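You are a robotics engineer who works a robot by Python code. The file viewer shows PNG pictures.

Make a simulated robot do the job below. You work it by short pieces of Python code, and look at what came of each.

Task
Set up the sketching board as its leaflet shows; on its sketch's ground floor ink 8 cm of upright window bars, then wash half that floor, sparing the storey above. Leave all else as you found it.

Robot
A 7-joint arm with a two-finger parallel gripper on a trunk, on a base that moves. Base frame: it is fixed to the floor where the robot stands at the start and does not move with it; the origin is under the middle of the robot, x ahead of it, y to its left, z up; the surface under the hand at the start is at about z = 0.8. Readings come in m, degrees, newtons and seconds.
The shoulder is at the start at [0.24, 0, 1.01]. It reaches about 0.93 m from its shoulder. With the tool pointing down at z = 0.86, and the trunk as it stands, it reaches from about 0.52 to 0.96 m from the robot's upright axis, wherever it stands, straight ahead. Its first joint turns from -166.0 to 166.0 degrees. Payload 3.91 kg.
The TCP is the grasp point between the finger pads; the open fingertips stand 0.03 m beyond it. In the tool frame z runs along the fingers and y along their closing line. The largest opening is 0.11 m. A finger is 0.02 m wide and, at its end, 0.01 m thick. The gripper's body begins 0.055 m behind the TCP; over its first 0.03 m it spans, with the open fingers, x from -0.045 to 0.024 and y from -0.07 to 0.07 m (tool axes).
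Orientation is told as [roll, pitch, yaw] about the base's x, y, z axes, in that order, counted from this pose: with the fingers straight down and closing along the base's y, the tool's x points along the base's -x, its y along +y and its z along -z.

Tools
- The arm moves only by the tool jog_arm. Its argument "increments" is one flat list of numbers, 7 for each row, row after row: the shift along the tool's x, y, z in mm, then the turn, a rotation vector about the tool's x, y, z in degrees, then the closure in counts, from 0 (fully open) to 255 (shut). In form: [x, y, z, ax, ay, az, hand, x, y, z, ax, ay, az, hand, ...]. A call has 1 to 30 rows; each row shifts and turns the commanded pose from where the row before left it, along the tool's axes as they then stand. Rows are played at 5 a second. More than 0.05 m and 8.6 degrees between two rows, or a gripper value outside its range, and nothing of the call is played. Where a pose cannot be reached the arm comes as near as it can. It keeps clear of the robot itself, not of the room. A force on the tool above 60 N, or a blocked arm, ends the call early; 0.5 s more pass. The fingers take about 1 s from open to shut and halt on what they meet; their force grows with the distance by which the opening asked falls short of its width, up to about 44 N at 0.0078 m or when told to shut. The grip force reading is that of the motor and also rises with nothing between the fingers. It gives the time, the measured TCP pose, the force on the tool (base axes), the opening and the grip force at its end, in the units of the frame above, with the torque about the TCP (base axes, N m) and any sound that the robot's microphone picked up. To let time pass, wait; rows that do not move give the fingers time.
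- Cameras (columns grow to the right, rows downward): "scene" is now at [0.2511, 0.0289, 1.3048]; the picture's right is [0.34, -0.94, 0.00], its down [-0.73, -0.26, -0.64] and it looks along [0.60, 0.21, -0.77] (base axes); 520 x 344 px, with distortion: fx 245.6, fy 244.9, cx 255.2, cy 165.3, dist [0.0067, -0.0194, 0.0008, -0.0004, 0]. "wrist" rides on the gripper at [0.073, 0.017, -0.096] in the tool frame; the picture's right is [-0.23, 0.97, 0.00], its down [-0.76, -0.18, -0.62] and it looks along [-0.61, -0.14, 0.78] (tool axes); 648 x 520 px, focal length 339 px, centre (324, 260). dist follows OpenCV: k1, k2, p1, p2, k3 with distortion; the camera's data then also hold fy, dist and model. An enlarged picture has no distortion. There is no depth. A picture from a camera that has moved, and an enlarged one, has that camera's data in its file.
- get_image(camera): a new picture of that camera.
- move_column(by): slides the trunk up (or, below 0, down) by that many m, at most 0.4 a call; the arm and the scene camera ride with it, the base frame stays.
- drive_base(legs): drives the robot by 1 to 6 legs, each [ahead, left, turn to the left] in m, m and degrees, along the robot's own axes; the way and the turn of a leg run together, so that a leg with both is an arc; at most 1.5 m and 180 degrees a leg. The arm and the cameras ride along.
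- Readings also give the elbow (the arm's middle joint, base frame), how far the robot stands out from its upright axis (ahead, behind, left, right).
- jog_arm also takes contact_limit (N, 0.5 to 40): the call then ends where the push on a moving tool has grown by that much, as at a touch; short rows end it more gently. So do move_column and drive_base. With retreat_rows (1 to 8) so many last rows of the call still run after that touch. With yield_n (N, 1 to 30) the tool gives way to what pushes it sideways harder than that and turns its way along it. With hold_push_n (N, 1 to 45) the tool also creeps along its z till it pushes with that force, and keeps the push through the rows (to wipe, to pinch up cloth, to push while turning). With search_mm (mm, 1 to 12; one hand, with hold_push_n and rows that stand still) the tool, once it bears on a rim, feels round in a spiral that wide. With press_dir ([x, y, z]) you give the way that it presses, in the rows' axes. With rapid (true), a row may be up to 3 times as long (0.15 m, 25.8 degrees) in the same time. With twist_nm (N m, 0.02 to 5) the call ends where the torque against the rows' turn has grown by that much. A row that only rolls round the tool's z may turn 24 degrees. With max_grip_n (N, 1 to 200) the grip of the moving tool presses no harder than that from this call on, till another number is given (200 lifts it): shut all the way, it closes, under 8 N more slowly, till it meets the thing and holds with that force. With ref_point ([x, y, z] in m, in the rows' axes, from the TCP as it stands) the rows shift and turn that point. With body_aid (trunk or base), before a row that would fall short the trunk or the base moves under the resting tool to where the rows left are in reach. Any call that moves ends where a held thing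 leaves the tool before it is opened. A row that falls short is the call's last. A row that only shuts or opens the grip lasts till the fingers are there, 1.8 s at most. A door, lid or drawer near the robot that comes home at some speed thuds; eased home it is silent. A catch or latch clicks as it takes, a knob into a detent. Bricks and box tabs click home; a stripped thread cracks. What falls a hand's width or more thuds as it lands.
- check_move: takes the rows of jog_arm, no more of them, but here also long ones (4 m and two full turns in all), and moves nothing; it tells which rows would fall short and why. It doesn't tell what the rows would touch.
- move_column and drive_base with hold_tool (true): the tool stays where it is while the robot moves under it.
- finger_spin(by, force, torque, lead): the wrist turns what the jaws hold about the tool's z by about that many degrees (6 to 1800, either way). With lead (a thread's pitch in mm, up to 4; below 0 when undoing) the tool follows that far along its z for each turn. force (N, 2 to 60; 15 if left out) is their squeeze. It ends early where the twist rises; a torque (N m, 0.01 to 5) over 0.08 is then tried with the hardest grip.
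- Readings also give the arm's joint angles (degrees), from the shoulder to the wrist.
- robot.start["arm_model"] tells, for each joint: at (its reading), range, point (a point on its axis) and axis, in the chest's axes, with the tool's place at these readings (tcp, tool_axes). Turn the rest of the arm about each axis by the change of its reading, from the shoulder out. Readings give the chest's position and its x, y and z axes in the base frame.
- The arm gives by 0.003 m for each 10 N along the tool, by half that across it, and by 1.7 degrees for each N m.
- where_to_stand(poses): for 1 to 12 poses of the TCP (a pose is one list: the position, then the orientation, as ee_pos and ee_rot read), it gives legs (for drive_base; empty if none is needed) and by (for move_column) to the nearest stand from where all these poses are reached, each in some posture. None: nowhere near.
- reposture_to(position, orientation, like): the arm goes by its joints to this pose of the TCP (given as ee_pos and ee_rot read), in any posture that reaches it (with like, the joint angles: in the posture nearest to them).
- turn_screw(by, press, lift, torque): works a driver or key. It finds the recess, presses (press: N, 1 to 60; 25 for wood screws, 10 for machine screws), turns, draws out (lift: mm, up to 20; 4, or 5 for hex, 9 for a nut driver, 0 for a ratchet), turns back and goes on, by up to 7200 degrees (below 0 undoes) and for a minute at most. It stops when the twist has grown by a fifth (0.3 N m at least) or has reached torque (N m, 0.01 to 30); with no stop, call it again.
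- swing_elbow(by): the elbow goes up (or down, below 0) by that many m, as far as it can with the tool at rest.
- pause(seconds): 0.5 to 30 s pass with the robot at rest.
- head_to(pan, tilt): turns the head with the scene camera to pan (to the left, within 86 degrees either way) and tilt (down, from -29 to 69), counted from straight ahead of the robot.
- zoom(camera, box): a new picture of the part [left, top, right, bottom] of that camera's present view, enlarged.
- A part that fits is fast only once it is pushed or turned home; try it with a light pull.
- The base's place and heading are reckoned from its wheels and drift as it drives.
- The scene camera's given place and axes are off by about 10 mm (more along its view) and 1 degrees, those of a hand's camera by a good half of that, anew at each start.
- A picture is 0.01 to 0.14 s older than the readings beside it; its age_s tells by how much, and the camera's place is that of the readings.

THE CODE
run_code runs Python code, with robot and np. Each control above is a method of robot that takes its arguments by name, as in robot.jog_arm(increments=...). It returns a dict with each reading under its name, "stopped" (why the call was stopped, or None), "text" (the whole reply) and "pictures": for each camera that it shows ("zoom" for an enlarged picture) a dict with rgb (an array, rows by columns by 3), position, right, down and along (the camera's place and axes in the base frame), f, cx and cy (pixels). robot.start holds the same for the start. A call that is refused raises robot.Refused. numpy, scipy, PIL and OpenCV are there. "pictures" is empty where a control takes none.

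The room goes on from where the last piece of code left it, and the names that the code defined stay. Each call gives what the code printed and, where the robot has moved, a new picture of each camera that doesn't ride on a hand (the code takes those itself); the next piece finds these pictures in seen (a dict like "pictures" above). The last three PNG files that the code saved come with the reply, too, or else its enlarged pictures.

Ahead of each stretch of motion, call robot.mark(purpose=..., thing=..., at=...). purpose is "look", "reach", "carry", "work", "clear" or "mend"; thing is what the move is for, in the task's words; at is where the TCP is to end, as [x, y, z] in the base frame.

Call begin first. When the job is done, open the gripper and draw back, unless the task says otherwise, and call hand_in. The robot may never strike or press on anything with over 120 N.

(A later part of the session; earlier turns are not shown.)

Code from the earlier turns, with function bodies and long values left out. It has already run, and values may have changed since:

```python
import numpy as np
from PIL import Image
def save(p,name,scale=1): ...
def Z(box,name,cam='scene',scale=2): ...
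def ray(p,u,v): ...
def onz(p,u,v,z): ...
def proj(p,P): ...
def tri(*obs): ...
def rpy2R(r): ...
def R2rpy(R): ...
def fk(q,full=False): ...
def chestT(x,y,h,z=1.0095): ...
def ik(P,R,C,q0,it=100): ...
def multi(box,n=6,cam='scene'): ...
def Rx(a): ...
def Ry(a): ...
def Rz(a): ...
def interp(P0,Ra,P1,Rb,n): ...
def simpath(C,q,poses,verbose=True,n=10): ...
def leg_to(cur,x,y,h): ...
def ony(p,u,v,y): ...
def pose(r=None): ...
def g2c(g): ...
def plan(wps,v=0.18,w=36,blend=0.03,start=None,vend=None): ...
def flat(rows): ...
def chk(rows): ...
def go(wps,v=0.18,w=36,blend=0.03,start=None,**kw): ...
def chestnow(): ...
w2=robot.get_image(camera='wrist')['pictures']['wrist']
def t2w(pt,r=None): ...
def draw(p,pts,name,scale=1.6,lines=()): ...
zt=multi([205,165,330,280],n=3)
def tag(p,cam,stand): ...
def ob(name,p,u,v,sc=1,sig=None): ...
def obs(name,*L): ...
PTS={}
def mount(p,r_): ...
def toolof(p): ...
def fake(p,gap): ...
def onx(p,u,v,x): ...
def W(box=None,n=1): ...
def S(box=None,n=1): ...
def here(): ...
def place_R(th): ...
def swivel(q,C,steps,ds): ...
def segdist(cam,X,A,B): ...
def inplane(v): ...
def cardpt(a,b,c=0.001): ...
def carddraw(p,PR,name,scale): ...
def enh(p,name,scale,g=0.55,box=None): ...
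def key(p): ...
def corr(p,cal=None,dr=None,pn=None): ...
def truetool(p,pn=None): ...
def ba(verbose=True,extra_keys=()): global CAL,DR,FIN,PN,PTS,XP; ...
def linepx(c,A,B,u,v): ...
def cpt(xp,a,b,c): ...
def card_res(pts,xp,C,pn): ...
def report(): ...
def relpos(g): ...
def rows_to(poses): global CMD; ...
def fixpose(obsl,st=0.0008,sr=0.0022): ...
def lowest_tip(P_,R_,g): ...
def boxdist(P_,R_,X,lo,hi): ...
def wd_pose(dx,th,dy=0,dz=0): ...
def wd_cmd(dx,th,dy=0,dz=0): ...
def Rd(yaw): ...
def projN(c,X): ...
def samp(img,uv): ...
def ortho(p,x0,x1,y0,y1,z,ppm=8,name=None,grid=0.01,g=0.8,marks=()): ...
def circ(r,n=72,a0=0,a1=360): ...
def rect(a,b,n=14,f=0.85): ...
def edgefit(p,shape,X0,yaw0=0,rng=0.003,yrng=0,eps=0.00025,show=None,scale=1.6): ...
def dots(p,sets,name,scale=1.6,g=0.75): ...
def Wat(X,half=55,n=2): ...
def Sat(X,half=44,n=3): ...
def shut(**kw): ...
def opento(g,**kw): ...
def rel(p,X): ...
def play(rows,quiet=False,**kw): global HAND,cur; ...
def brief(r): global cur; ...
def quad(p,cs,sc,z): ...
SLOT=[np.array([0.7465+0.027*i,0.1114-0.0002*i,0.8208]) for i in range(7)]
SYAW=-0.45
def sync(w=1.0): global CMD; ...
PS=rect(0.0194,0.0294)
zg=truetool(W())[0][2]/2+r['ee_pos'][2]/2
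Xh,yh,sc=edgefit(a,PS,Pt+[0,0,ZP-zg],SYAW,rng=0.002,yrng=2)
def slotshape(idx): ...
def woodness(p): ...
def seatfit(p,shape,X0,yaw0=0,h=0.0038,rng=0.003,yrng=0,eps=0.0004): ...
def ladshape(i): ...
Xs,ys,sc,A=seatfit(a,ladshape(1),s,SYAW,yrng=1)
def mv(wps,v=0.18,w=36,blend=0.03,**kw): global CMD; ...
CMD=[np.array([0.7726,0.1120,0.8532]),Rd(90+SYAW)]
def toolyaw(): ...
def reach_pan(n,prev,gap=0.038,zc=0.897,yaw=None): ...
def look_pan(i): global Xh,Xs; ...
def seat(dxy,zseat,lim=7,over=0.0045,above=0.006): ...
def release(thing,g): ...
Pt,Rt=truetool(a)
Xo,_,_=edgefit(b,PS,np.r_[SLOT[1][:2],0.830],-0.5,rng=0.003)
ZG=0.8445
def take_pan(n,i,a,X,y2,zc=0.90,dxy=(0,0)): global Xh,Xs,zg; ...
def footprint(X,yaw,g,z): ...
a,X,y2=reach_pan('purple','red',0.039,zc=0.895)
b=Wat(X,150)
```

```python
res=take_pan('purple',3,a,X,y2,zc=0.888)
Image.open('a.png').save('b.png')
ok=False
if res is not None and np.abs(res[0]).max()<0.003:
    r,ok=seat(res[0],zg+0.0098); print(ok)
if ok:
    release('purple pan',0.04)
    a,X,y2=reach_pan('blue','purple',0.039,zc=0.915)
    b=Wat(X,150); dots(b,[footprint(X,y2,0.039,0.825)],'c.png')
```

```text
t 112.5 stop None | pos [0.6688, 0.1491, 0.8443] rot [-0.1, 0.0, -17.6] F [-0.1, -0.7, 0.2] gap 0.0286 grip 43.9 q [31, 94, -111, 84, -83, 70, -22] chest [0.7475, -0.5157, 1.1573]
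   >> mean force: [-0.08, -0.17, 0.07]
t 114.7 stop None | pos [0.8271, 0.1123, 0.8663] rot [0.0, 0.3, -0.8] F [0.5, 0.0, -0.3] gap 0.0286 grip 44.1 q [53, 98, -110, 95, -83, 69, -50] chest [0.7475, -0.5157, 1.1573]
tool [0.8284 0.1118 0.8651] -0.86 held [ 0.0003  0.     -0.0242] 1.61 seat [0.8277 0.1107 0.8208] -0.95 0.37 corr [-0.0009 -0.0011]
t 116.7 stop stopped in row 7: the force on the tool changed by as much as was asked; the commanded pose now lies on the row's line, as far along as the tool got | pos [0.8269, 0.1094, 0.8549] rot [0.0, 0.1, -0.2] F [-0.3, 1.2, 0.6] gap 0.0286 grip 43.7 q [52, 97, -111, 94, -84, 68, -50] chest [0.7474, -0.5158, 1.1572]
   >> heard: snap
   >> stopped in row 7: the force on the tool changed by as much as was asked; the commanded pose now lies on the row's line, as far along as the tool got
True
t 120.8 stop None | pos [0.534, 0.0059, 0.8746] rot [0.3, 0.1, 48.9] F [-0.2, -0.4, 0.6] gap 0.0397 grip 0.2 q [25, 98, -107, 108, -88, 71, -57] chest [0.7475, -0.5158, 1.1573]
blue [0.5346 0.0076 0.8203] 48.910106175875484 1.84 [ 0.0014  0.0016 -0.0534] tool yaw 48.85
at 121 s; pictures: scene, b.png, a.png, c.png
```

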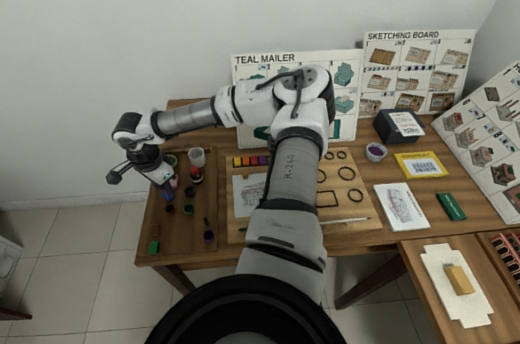

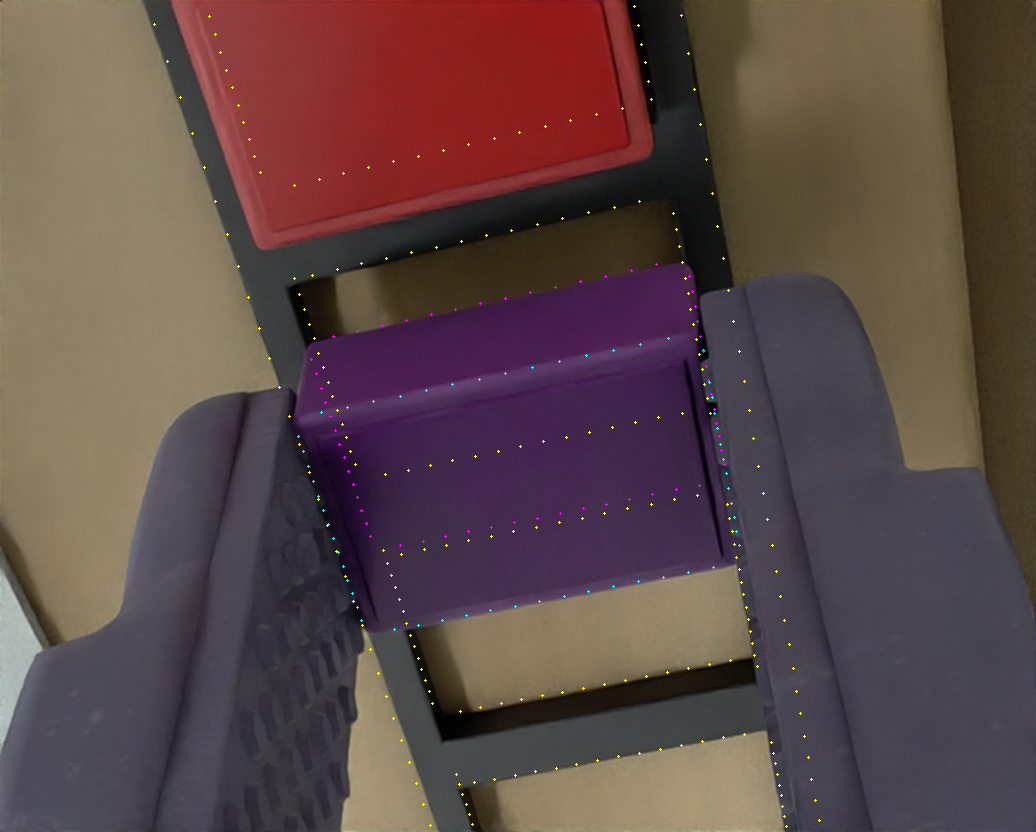

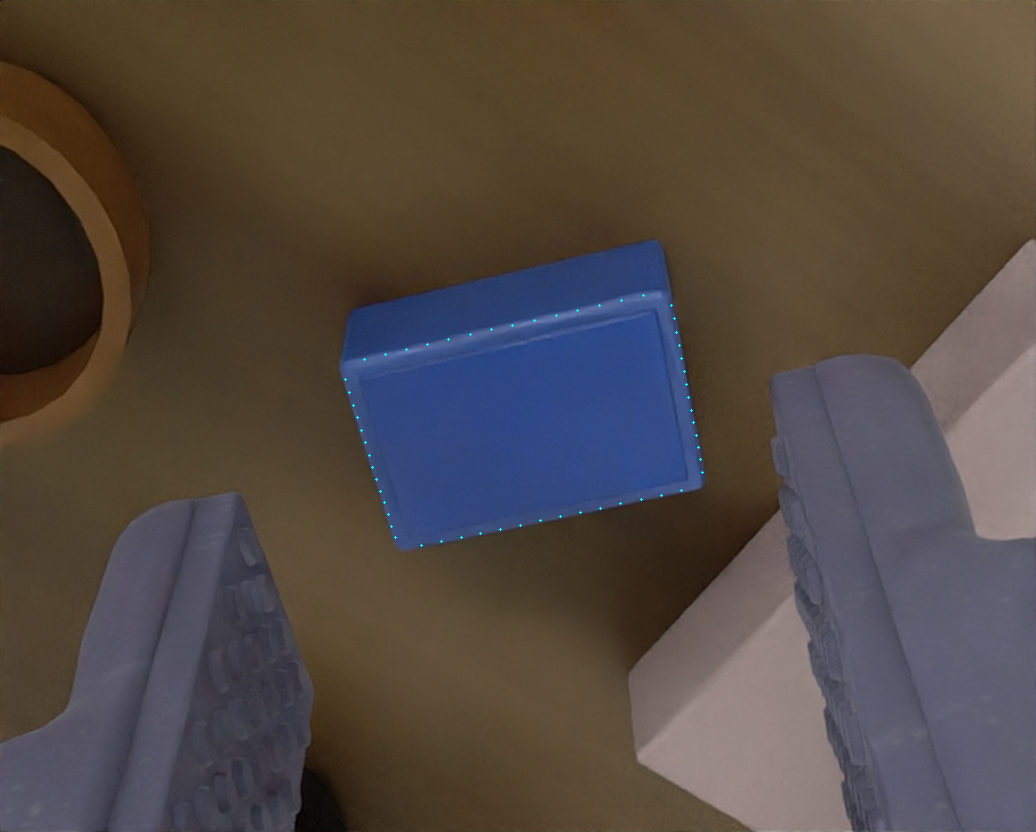

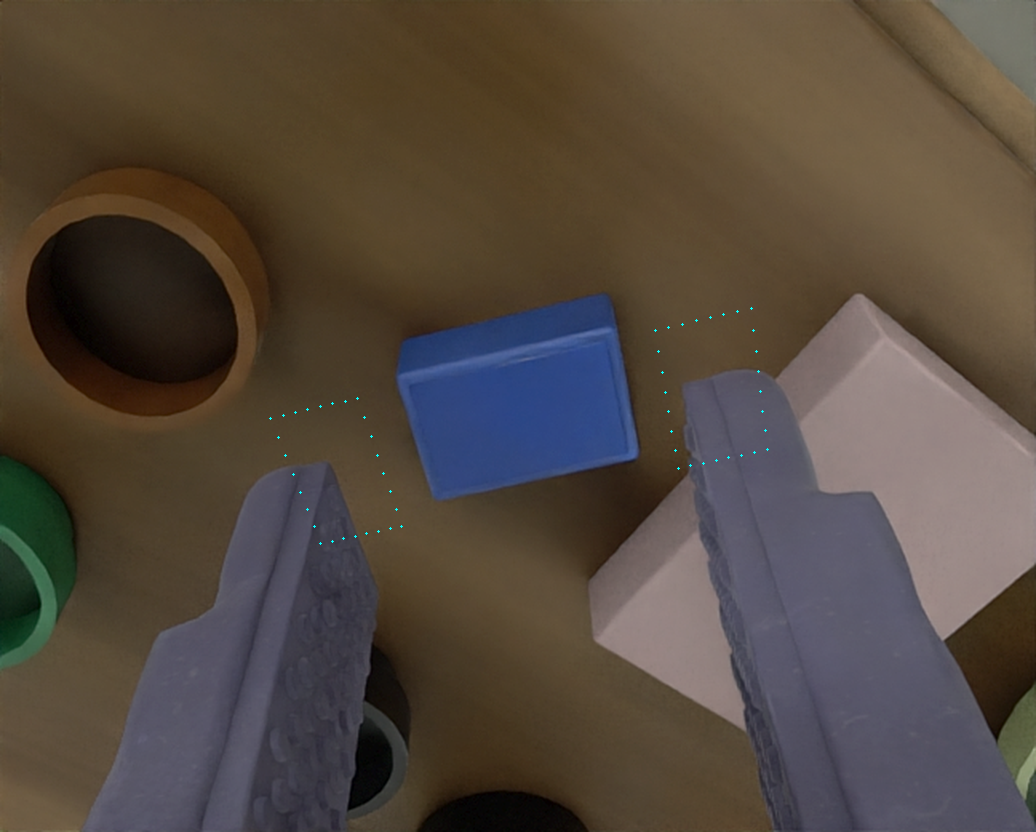

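```python
HAND=g2c(0.0355)
res=take_pan('blue',4,a,X,y2,zc=0.918,dxy=(0.0002,-0.0015))
Image.open('a.png').save('b.png')
ok=False
if res is not None and np.abs(res[0]).max()<0.003:
    r,ok=seat(res[0],zg+0.0098); print(ok)
if ok:
    release('blue pan',0.04)
    a,X,y2=reach_pan('green','blue',0.0365,zc=0.90)
    b=Wat(X,150); dots(b,[footprint(X,y2,0.0365,0.82)],'c.png')
```

```text
t 122.7 stop None | pos [0.5357, 0.0065, 0.8441] rot [0.3, 0.1, 48.9] F [0.1, -0.1, 0.3] gap 0.0286 grip 43.9 q [24, 95, -110, 107, -91, 69, -57] chest [0.7475, -0.5158, 1.1573]
   >> mean force: [-0.16, 0.06, 0.06]
t 126.6 stop None | pos [0.8534, 0.1106, 0.8665] rot [-0.1, 0.1, -0.6] F [-0.5, -0.3, -0.2] gap 0.0286 grip 44.1 q [55, 98, -110, 94, -83, 69, -54] chest [0.7474, -0.5158, 1.1573]
tool [0.8546 0.1097 0.8661] -0.65 held [ 0.0007 -0.     -0.0235] 1.53 seat [0.8556 0.1097 0.8208] -0.45 0.23 corr [0.0002 0.    ]
t 128.5 stop stopped in row 7: the force on the tool changed by as much as was asked; the commanded pose now lies on the row's line, as far along as the tool got | pos [0.8536, 0.1097, 0.8541] rot [0.2, 0.1, -0.6] F [0.5, -0.4, 2.6] gap 0.0286 grip 44.0 q [55, 97, -111, 93, -84, 68, -53] chest [0.7474, -0.516, 1.1573]
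   >> heard: snap
   >> stopped in row 7: the force on the tool changed by as much as was asked; the commanded pose now lies on the row's line, as far along as the tool got
True
t 133.1 stop None | pos [0.5163, -0.1474, 0.8742] rot [-0.2, 0.2, -1.4] F [-0.4, -0.2, 0.2] gap 0.0367 grip 0.1 q [21, 101, -109, 131, -94, 68, 20] chest [0.7475, -0.5158, 1.1573]
green [ 0.5181 -0.146   0.8203] -1.678015319384599 1.52 [ 0.0009  0.0007 -0.0524] tool yaw -1.35
at 133 s; pictures: scene, b.png, a.png, c.png
```

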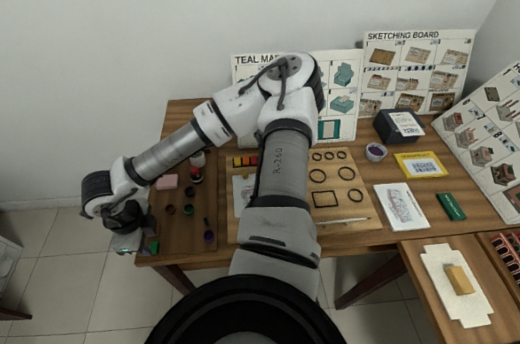

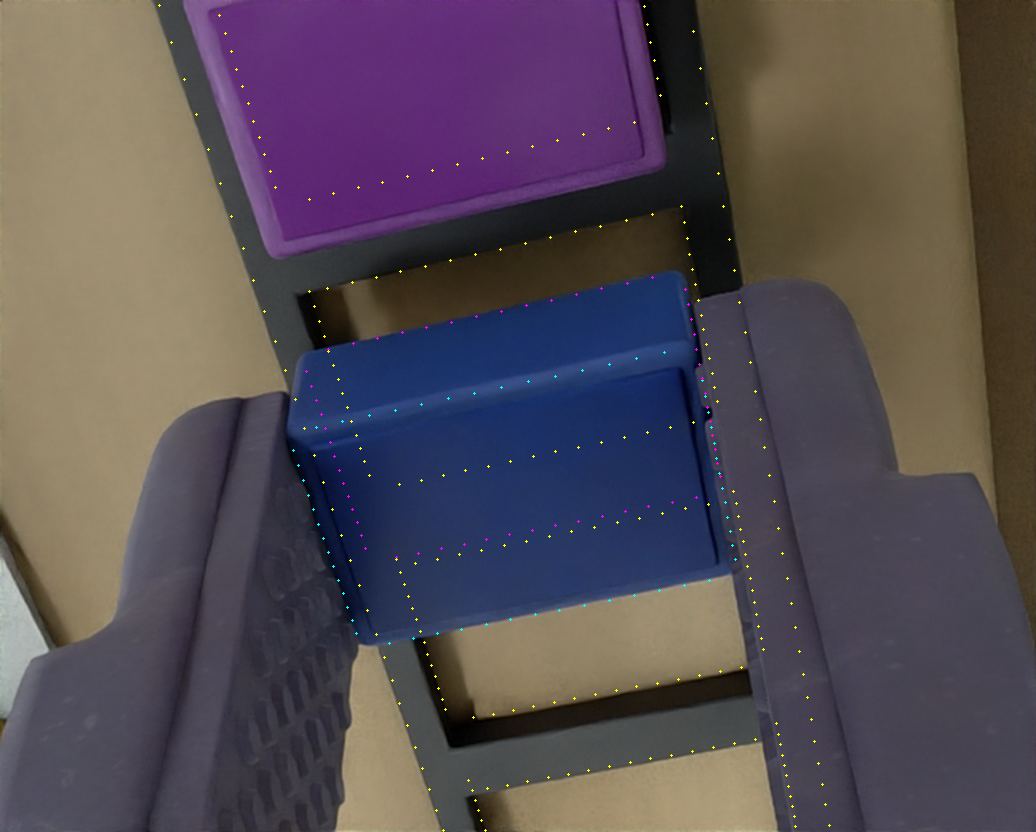

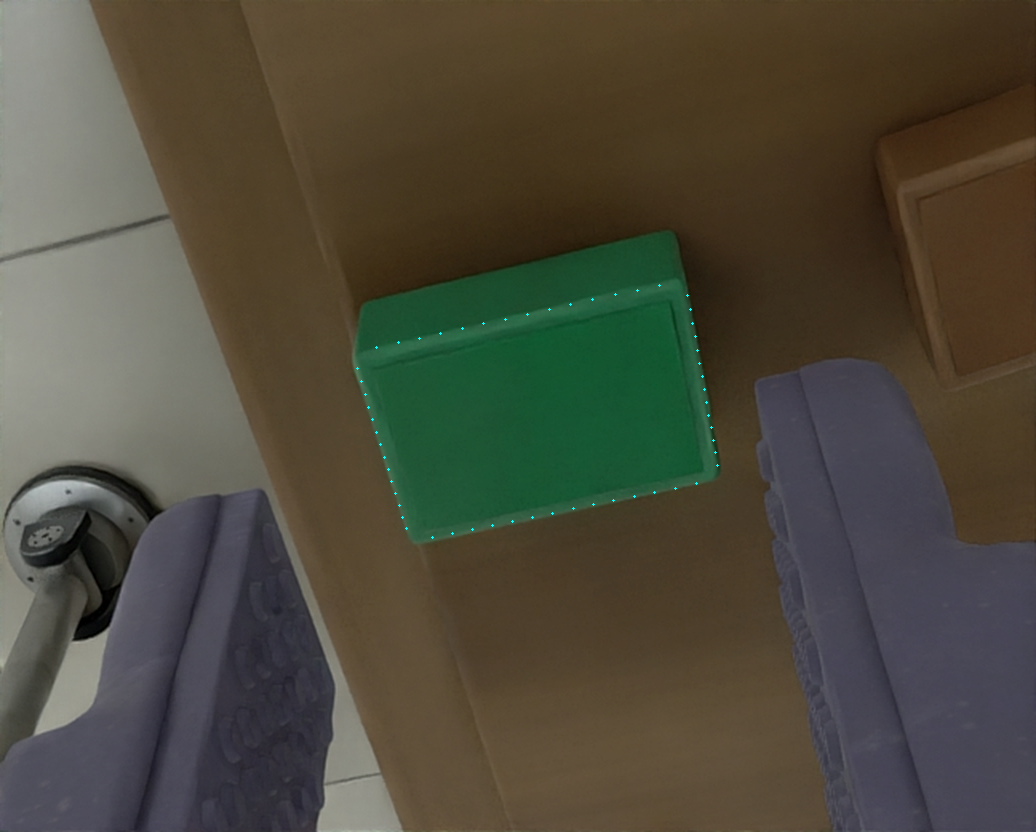

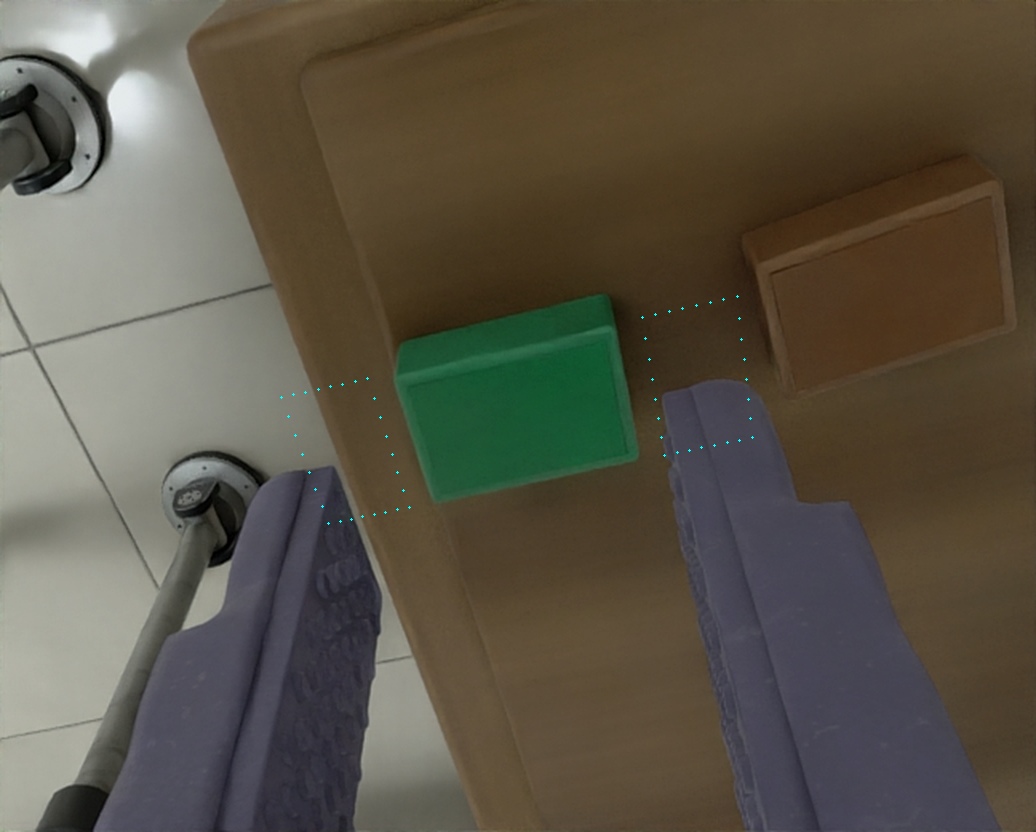

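```python
res=take_pan('green',5,a,X,y2,zc=0.903)
Image.open('a.png').save('b.png')
ok=False
if res is not None and np.abs(res[0]).max()<0.003:
    r,ok=seat(res[0],zg+0.0098); print(ok)
if ok:
    release('green pan',0.04)
    a,X,y2=reach_pan('brown','green',0.04,zc=0.90)
```

```text
t 135.1 stop None | pos [0.5189, -0.146, 0.844] rot [-0.1, 0.1, -1.9] F [0.6, 0.2, 0.0] gap 0.0286 grip 43.5 q [20, 98, -113, 130, -98, 67, 21] chest [0.7475, -0.5157, 1.1573]
   >> mean force: [-0.1, -0.21, -0.14]
t 139.2 stop None | pos [0.8841, 0.1109, 0.865] rot [0.0, 0.0, -0.7] F [0.1, 0.0, 0.3] gap 0.0286 grip 44.0 q [57, 98, -111, 92, -82, 69, -58] chest [0.7475, -0.5157, 1.1573]
tool [0.8837 0.1107 0.8654] -0.63 held [-0.0011  0.     -0.0241] 1.78 seat [0.882  0.1097 0.8208] -0.45 0.28 corr [-0.0005 -0.001 ]
t 141.3 stop stopped in row 7: the force on the tool changed by as much as was asked; the commanded pose now lies on the row's line, as far along as the tool got | pos [0.8821, 0.1109, 0.8546] rot [-0.1, -0.1, -0.7] F [0.8, 0.9, 1.0] gap 0.0286 grip 44.1 q [57, 97, -112, 92, -83, 68, -57] chest [0.7475, -0.5157, 1.1573]
   >> heard: snap
   >> stopped in row 7: the force on the tool changed by as much as was asked; the commanded pose now lies on the row's line, as far along as the tool got
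True
t 145.5 stop None | pos [0.5133, -0.098, 0.8738] rot [-0.3, 0.0, 5.6] F [-0.3, -0.2, -0.3] gap 0.0398 grip 0.0 q [22, 101, -109, 124, -91, 68, 4] chest [0.7475, -0.5157, 1.1573]
brown [ 0.5127 -0.0975  0.8203] 5.814922223423935 1.24 [-0.0013  0.0007 -0.0534] tool yaw 5.77
at 146 s; pictures: scene, b.png, a.png
```

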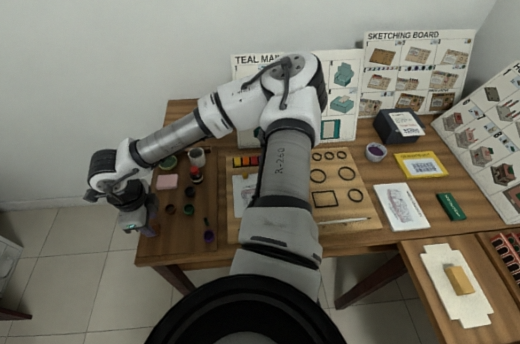

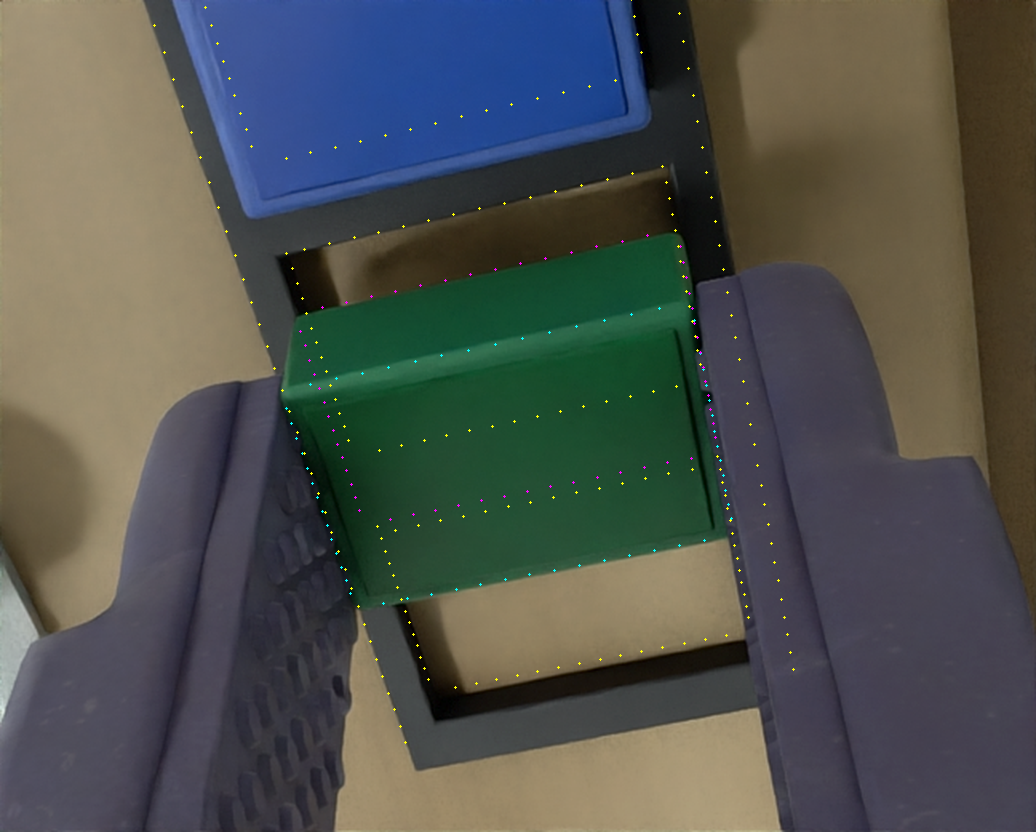

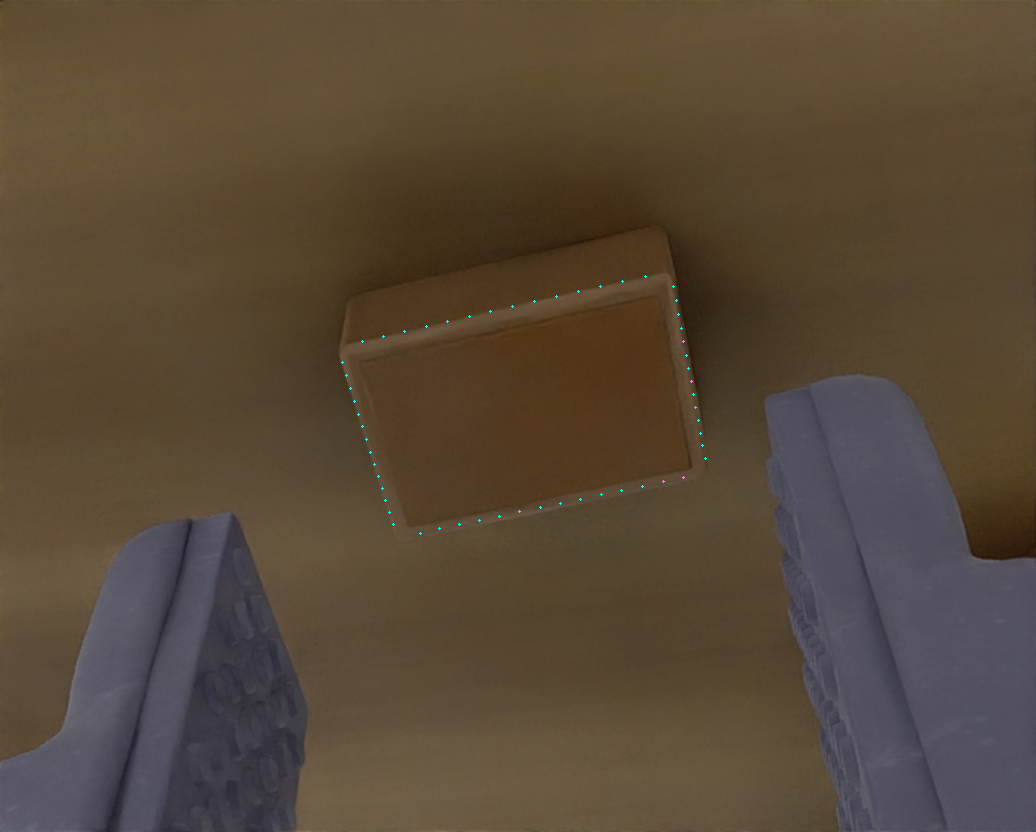

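```python
g1=S([300,135,400,202],5); g2=S([300,180,400,247],5); save(g1,'b.png',2.5); save(g2,'c.png',2.5)
res=take_pan('brown',6,a,X,y2,zc=0.903)
ok=False
if res is not None and np.abs(res[0]).max()<0.003:
    r,ok=seat(res[0],zg+0.0098); print(ok)
```

```text
t 147.4 stop None | pos [0.5129, -0.0977, 0.8456] rot [0.1, 0.0, 6.1] F [0.2, -0.6, -0.2] gap 0.0288 grip 44.3 q [20, 99, -113, 122, -95, 66, 5] chest [0.7475, -0.5157, 1.1573]
   >> mean force: [0.24, -0.02, 0.15]
t 151.4 stop None | pos [0.9068, 0.1086, 0.8645] rot [0.0, 0.1, -0.3] F [-0.9, 0.6, 0.4] gap 0.0288 grip 44.1 q [59, 98, -111, 91, -81, 69, -61] chest [0.7475, -0.5157, 1.1573]
tool [0.9078 0.1097 0.8657] -0.33 held [ 0.0015  0.     -0.0246] 1.64 seat [0.9087 0.1102 0.8208] 0.55 0.34 corr [-0.0006  0.0005]
t 153.5 stop stopped in row 7: the force on the tool changed by as much as was asked; the commanded pose now lies on the row's line, as far along as the tool got | pos [0.9068, 0.1098, 0.8549] rot [0.2, 0.0, -0.4] F [-3.0, 0.9, 0.7] gap 0.0288 grip 44.1 q [59, 98, -112, 90, -82, 68, -61] chest [0.7473, -0.5158, 1.1572]
   >> heard: snap
   >> stopped in row 7: the force on the tool changed by as much as was asked; the commanded pose now lies on the row's line, as far along as the tool got
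True
at 154 s; pictures: scene, b.png, c.png, a.png
```

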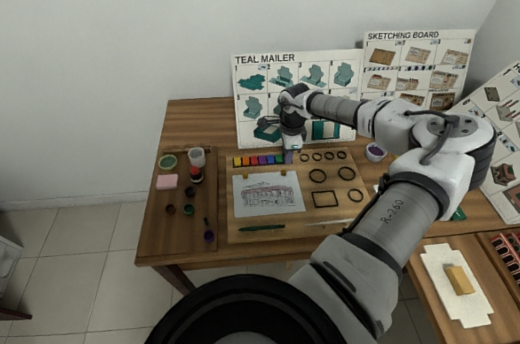

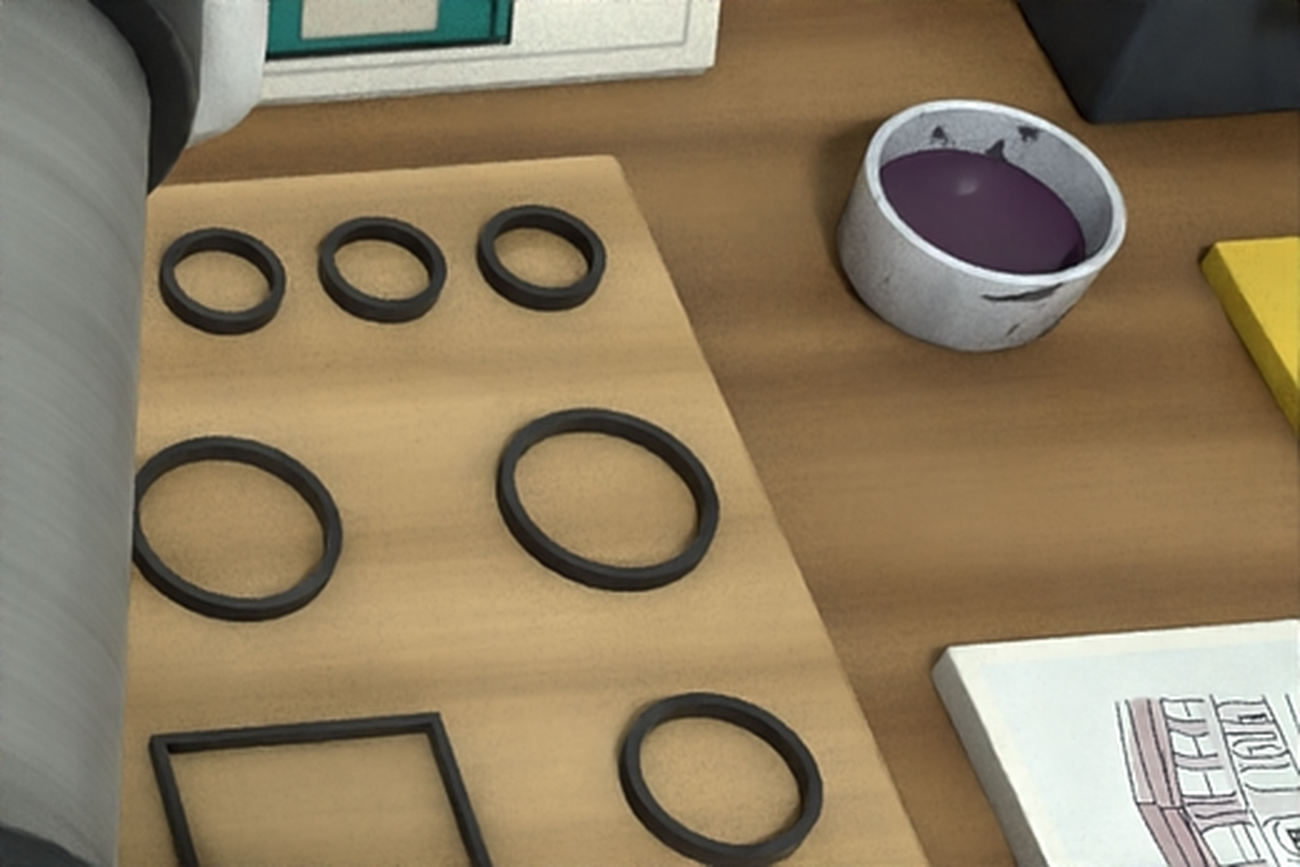

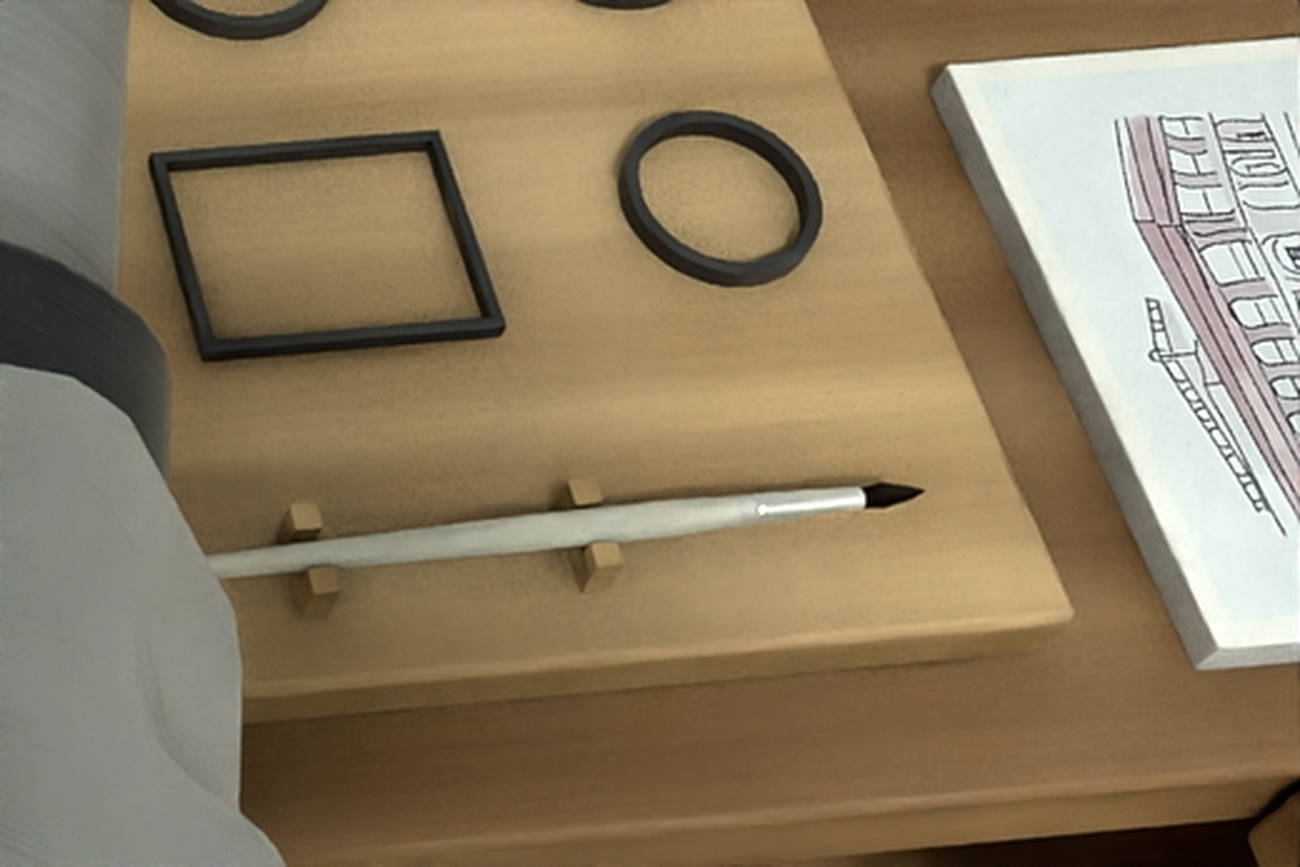

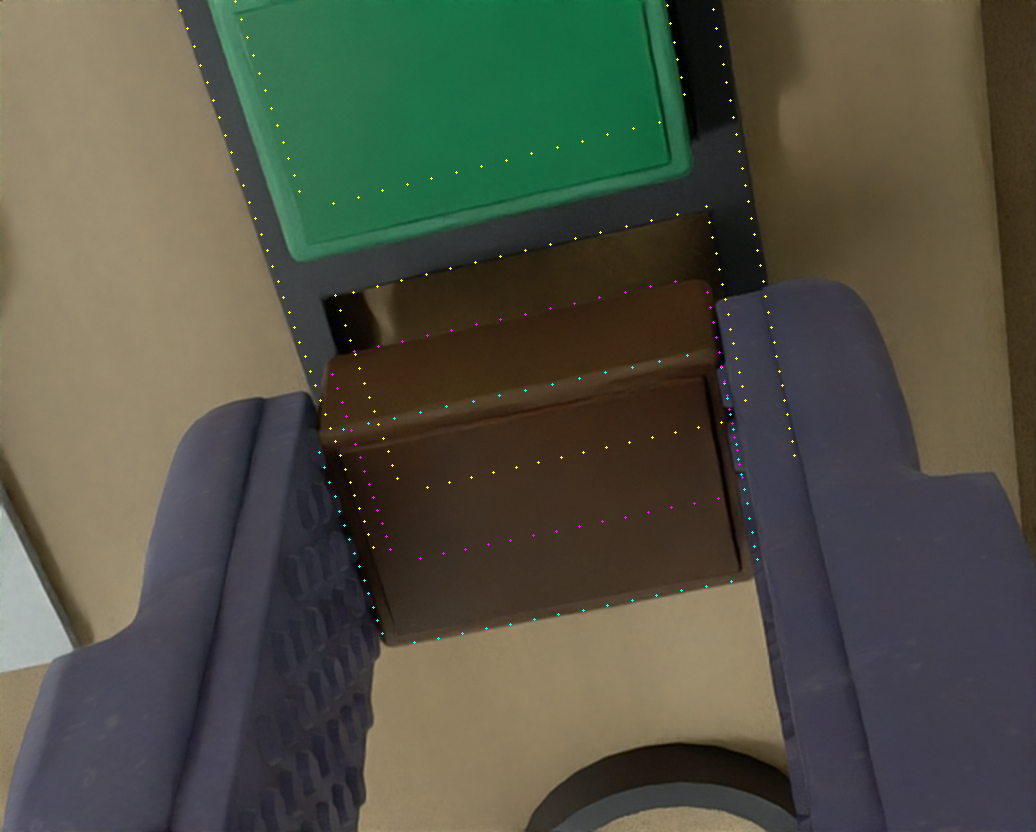

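```python
g3=S([285,135,385,215],5)
_=ortho(g3,0.94,1.14,-0.09,0.14,0.8223,4,'a.png')
def ringshape(ri,ro,n=48):
    A,N=circ(ri,n);B,_=circ(ro,n);return np.vstack([A,B]),np.vstack([N,-N])
RING={}
for n,X0,ris in [('ring1',[0.9672,0.110],(0.012,0.0125,0.013,0.0135,0.014)),('ring2',[1.009,0.1095],(0.013,)),('ring3',[1.051,0.109],(0.013,)),('ring4',[1.093,0.1085],(0.013,)),('saucer',[0.991,0.032],(0.022,0.023,0.0235,0.024,0.025)),('water',[1.089,0.032],(0.021,0.022,0.0225,0.023,0.024)),('bottle',[1.087,-0.05],(0.017,0.0175,0.018,0.0185,0.019))]:
    best=max([(*seatfit(g3,ringshape(ri,ri+wd_),np.r_[X0,0.8223],h=0.005,rng=0.004)[:3],ri,wd_) for ri in ris for wd_ in (0.003,0.0035,0.004)],key=lambda t:t[2]);print(n,best);RING[n]=best[0]
im=Image.fromarray((255*(w2['rgb']/255.)**0.7).astype(np.uint8)).crop((0,0,330,170)).rotate(180).resize((1320,680),Image.LANCZOS);im.save('b.png')
save(zt,'c.png',2.5)
```

```text
ring1 (array([0.9653, 0.108 , 0.8223]), np.float64(0.0), np.float64(0.20001140265412154), 0.0125, 0.003)
ring2 (array([1.0075, 0.1077, 0.8223]), np.float64(0.0), np.float64(0.15610519483495042), 0.013, 0.003)
ring3 (array([1.0494, 0.1076, 0.8223]), np.float64(0.0), np.float64(0.17204339775675548), 0.013, 0.003)
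ring4 (array([1.0914, 0.1073, 0.8223]), np.float64(0.0), np.float64(0.15637955045019158), 0.013, 0.003)
saucer (array([0.9925, 0.0351, 0.8223]), np.float64(0.0), np.float64(0.17764674781835235), 0.023, 0.003)
water (array([1.086 , 0.0343, 0.8223]), np.float64(0.0), np.float64(0.16065613209784455), 0.0225, 0.003)
bottle (array([ 1.0826, -0.0495,  0.8223]), np.float64(0.0), np.float64(0.25019241624002214), 0.0185, 0.003)
at 154 s; pictures: a.png, b.png, c.png
```

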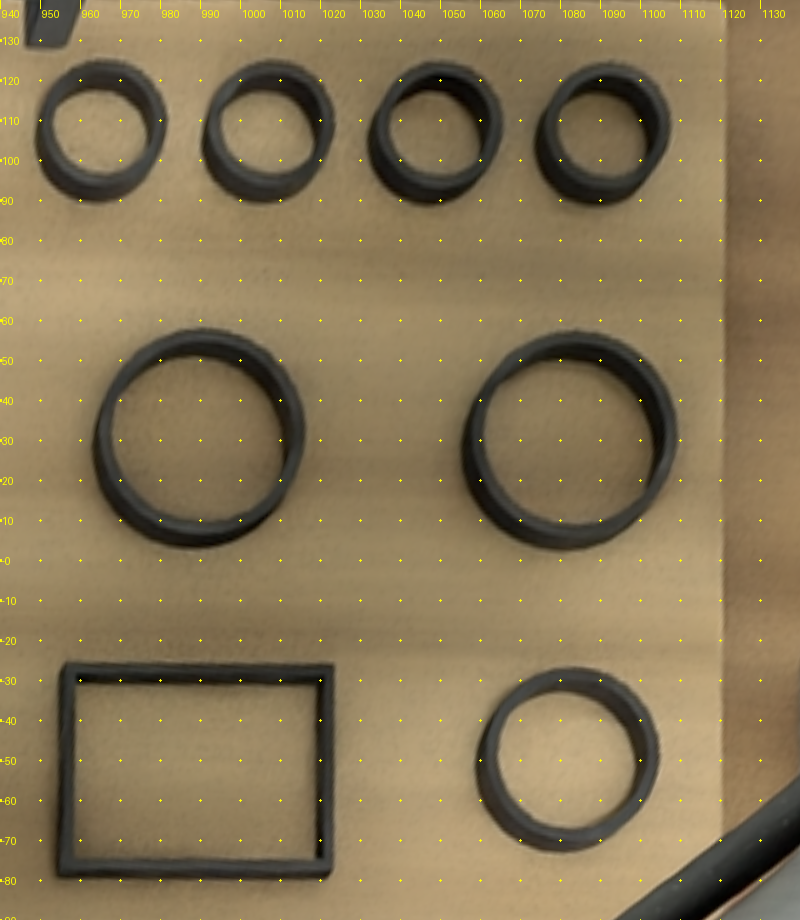

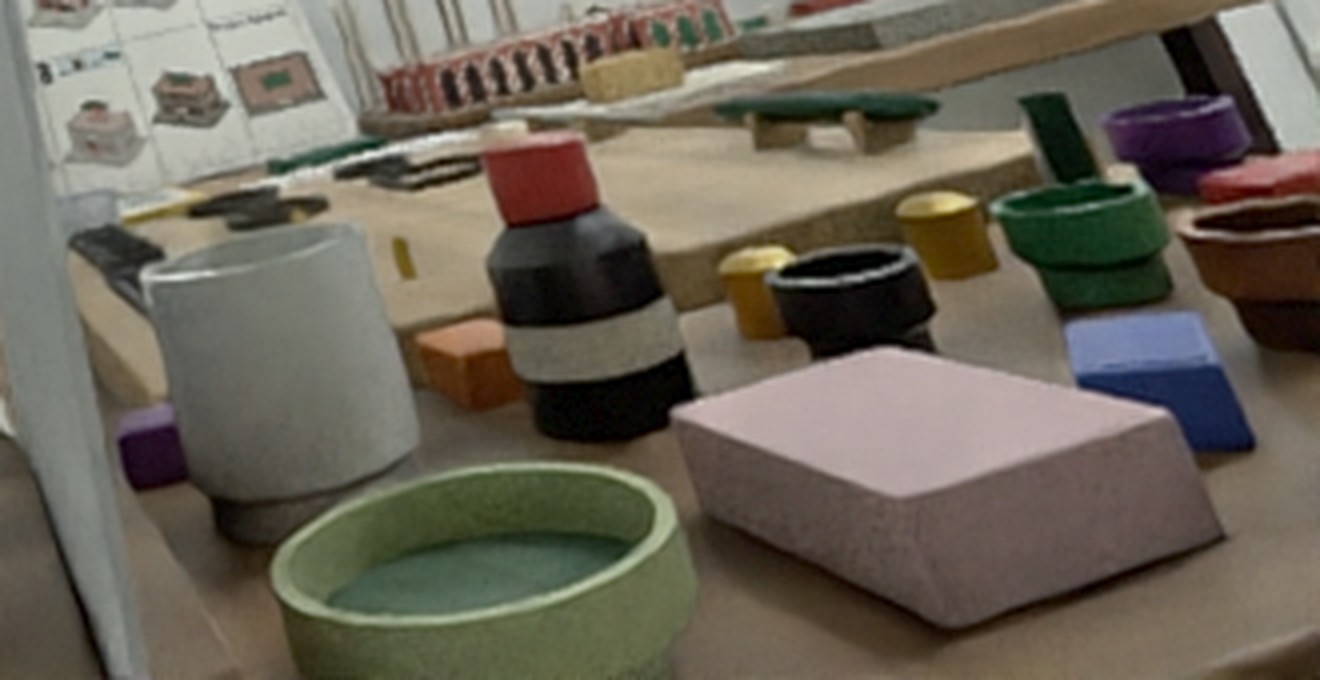

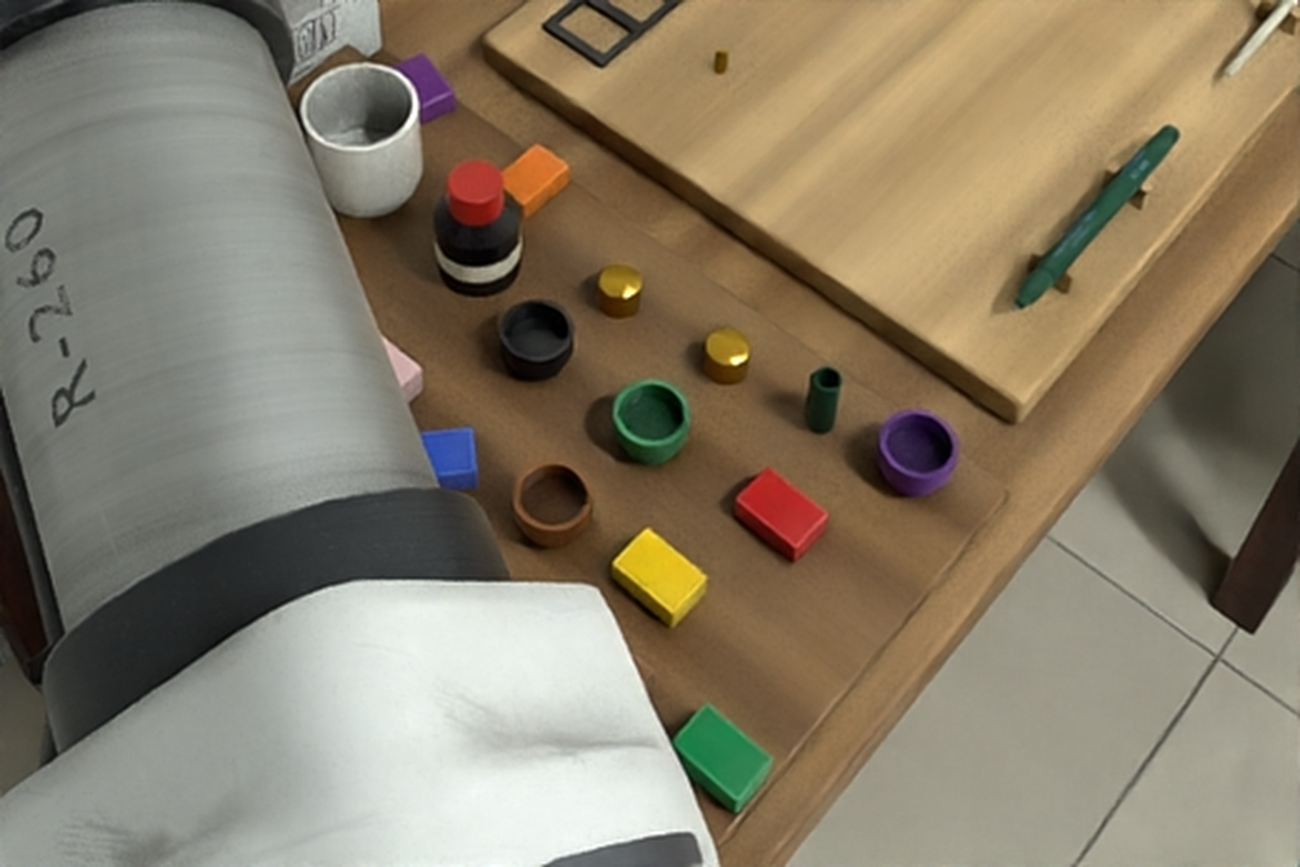

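```python
RING.update(ring1=np.array([0.9658,0.1088,0.8223]),ring2=np.array([1.0078,0.1085,0.8223]),ring3=np.array([1.0498,0.1082,0.8223]),ring4=np.array([1.0918,0.1079,0.8223]),saucer=np.array([0.9907,0.033,0.8223]),water=np.array([1.0838,0.0323,0.8223]),bottle=np.array([1.083,-0.049,0.8223]))
def travel(c,zhov,yaw,gap,zc,w=40):
    P0=CMD[0];dv=np.r_[np.array(c[:2])-P0[:2],0];dv/=np.linalg.norm(dv)
    r=mv([(np.r_[P0[:2],zc-0.008],),(np.r_[P0[:2],zc]+0.02*dv,),(np.r_[c[:2],zc]-0.015*dv,Rd(yaw),None if gap is None else g2c(gap)),([c[0],c[1],zhov],None,None,0.07)],w=w)
    sync(0.6);return r
def rimfit(a,c,ro,ri,rng=0.003,show=None):
    A,N=circ(ro);B,_=circ(ri);return edgefit(a,(np.vstack([A,B]),np.vstack([N,N])),c,rng=rng,show=show)
release('brown pan',0.042)
c=PTS['grcup']; robot.mark(purpose='reach',thing='green cup',at=[c[0],c[1],0.8465])
travel(c,0.878,0,0.043,0.90)
a=Wat(c,100)
for ro in (0.015,0.0155,0.016,0.0165):
    for ri in (0.0125,0.013,0.0135,0.014): print(ro,ri,rimfit(a,c,ro,ri,0.002)[::2])
enh(a,'a.png',1.6,0.7)
```

```text
t 157.5 stop None | pos [0.6019, -0.0469, 0.8787] rot [0.2, 0.0, -0.4] F [-0.3, 0.4, -0.3] gap 0.0418 grip 0.1 q [36, 103, -110, 124, -89, 66, -4] chest [0.7475, -0.5158, 1.1573]
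0.015 0.0125 (array([ 0.6021, -0.0461,  0.8263]), np.float64(1.3731332993704728))
0.015 0.013 (array([ 0.6023, -0.0461,  0.8263]), np.float64(1.77678025170899))
0.015 0.0135 (array([ 0.6019, -0.0462,  0.8263]), np.float64(0.9538319865918184))
0.015 0.014 (array([ 0.6012, -0.0457,  0.8263]), np.float64(0.929027433726914))
0.0155 0.0125 (array([ 0.6023, -0.0464,  0.8263]), np.float64(1.2532750624342661))
0.0155 0.013 (array([ 0.6023, -0.0461,  0.8263]), np.float64(1.5547735300441614))
0.0155 0.0135 (array([ 0.6019, -0.0466,  0.8263]), np.float64(0.9534322259794104))
0.0155 0.014 (array([ 0.6014, -0.0453,  0.8263]), np.float64(0.9531997576478458))
0.016 0.0125 (array([ 0.6019, -0.0463,  0.8263]), np.float64(1.060129233218974))
0.016 0.013 (array([ 0.6023, -0.0461,  0.8263]), np.float64(1.3338356727357505))
0.016 0.0135 (array([ 0.6019, -0.0453,  0.8263]), np.float64(0.8932223155545427))
0.016 0.014 (array([ 0.6015, -0.0452,  0.8263]), np.float64(1.0067364132584837))
0.0165 0.0125 (array([ 0.6019, -0.0462,  0.8263]), np.float64(0.9718226534629595))
0.0165 0.013 (array([ 0.6023, -0.0461,  0.8263]), np.float64(1.2973818743677528))
0.0165 0.0135 (array([ 0.6014, -0.0447,  0.8263]), np.float64(0.8393745891912001))
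0.0165 0.014 (array([ 0.6022, -0.0448,  0.8263]), np.float64(0.9723019080806488))
at 158 s; pictures: scene, a.png
```

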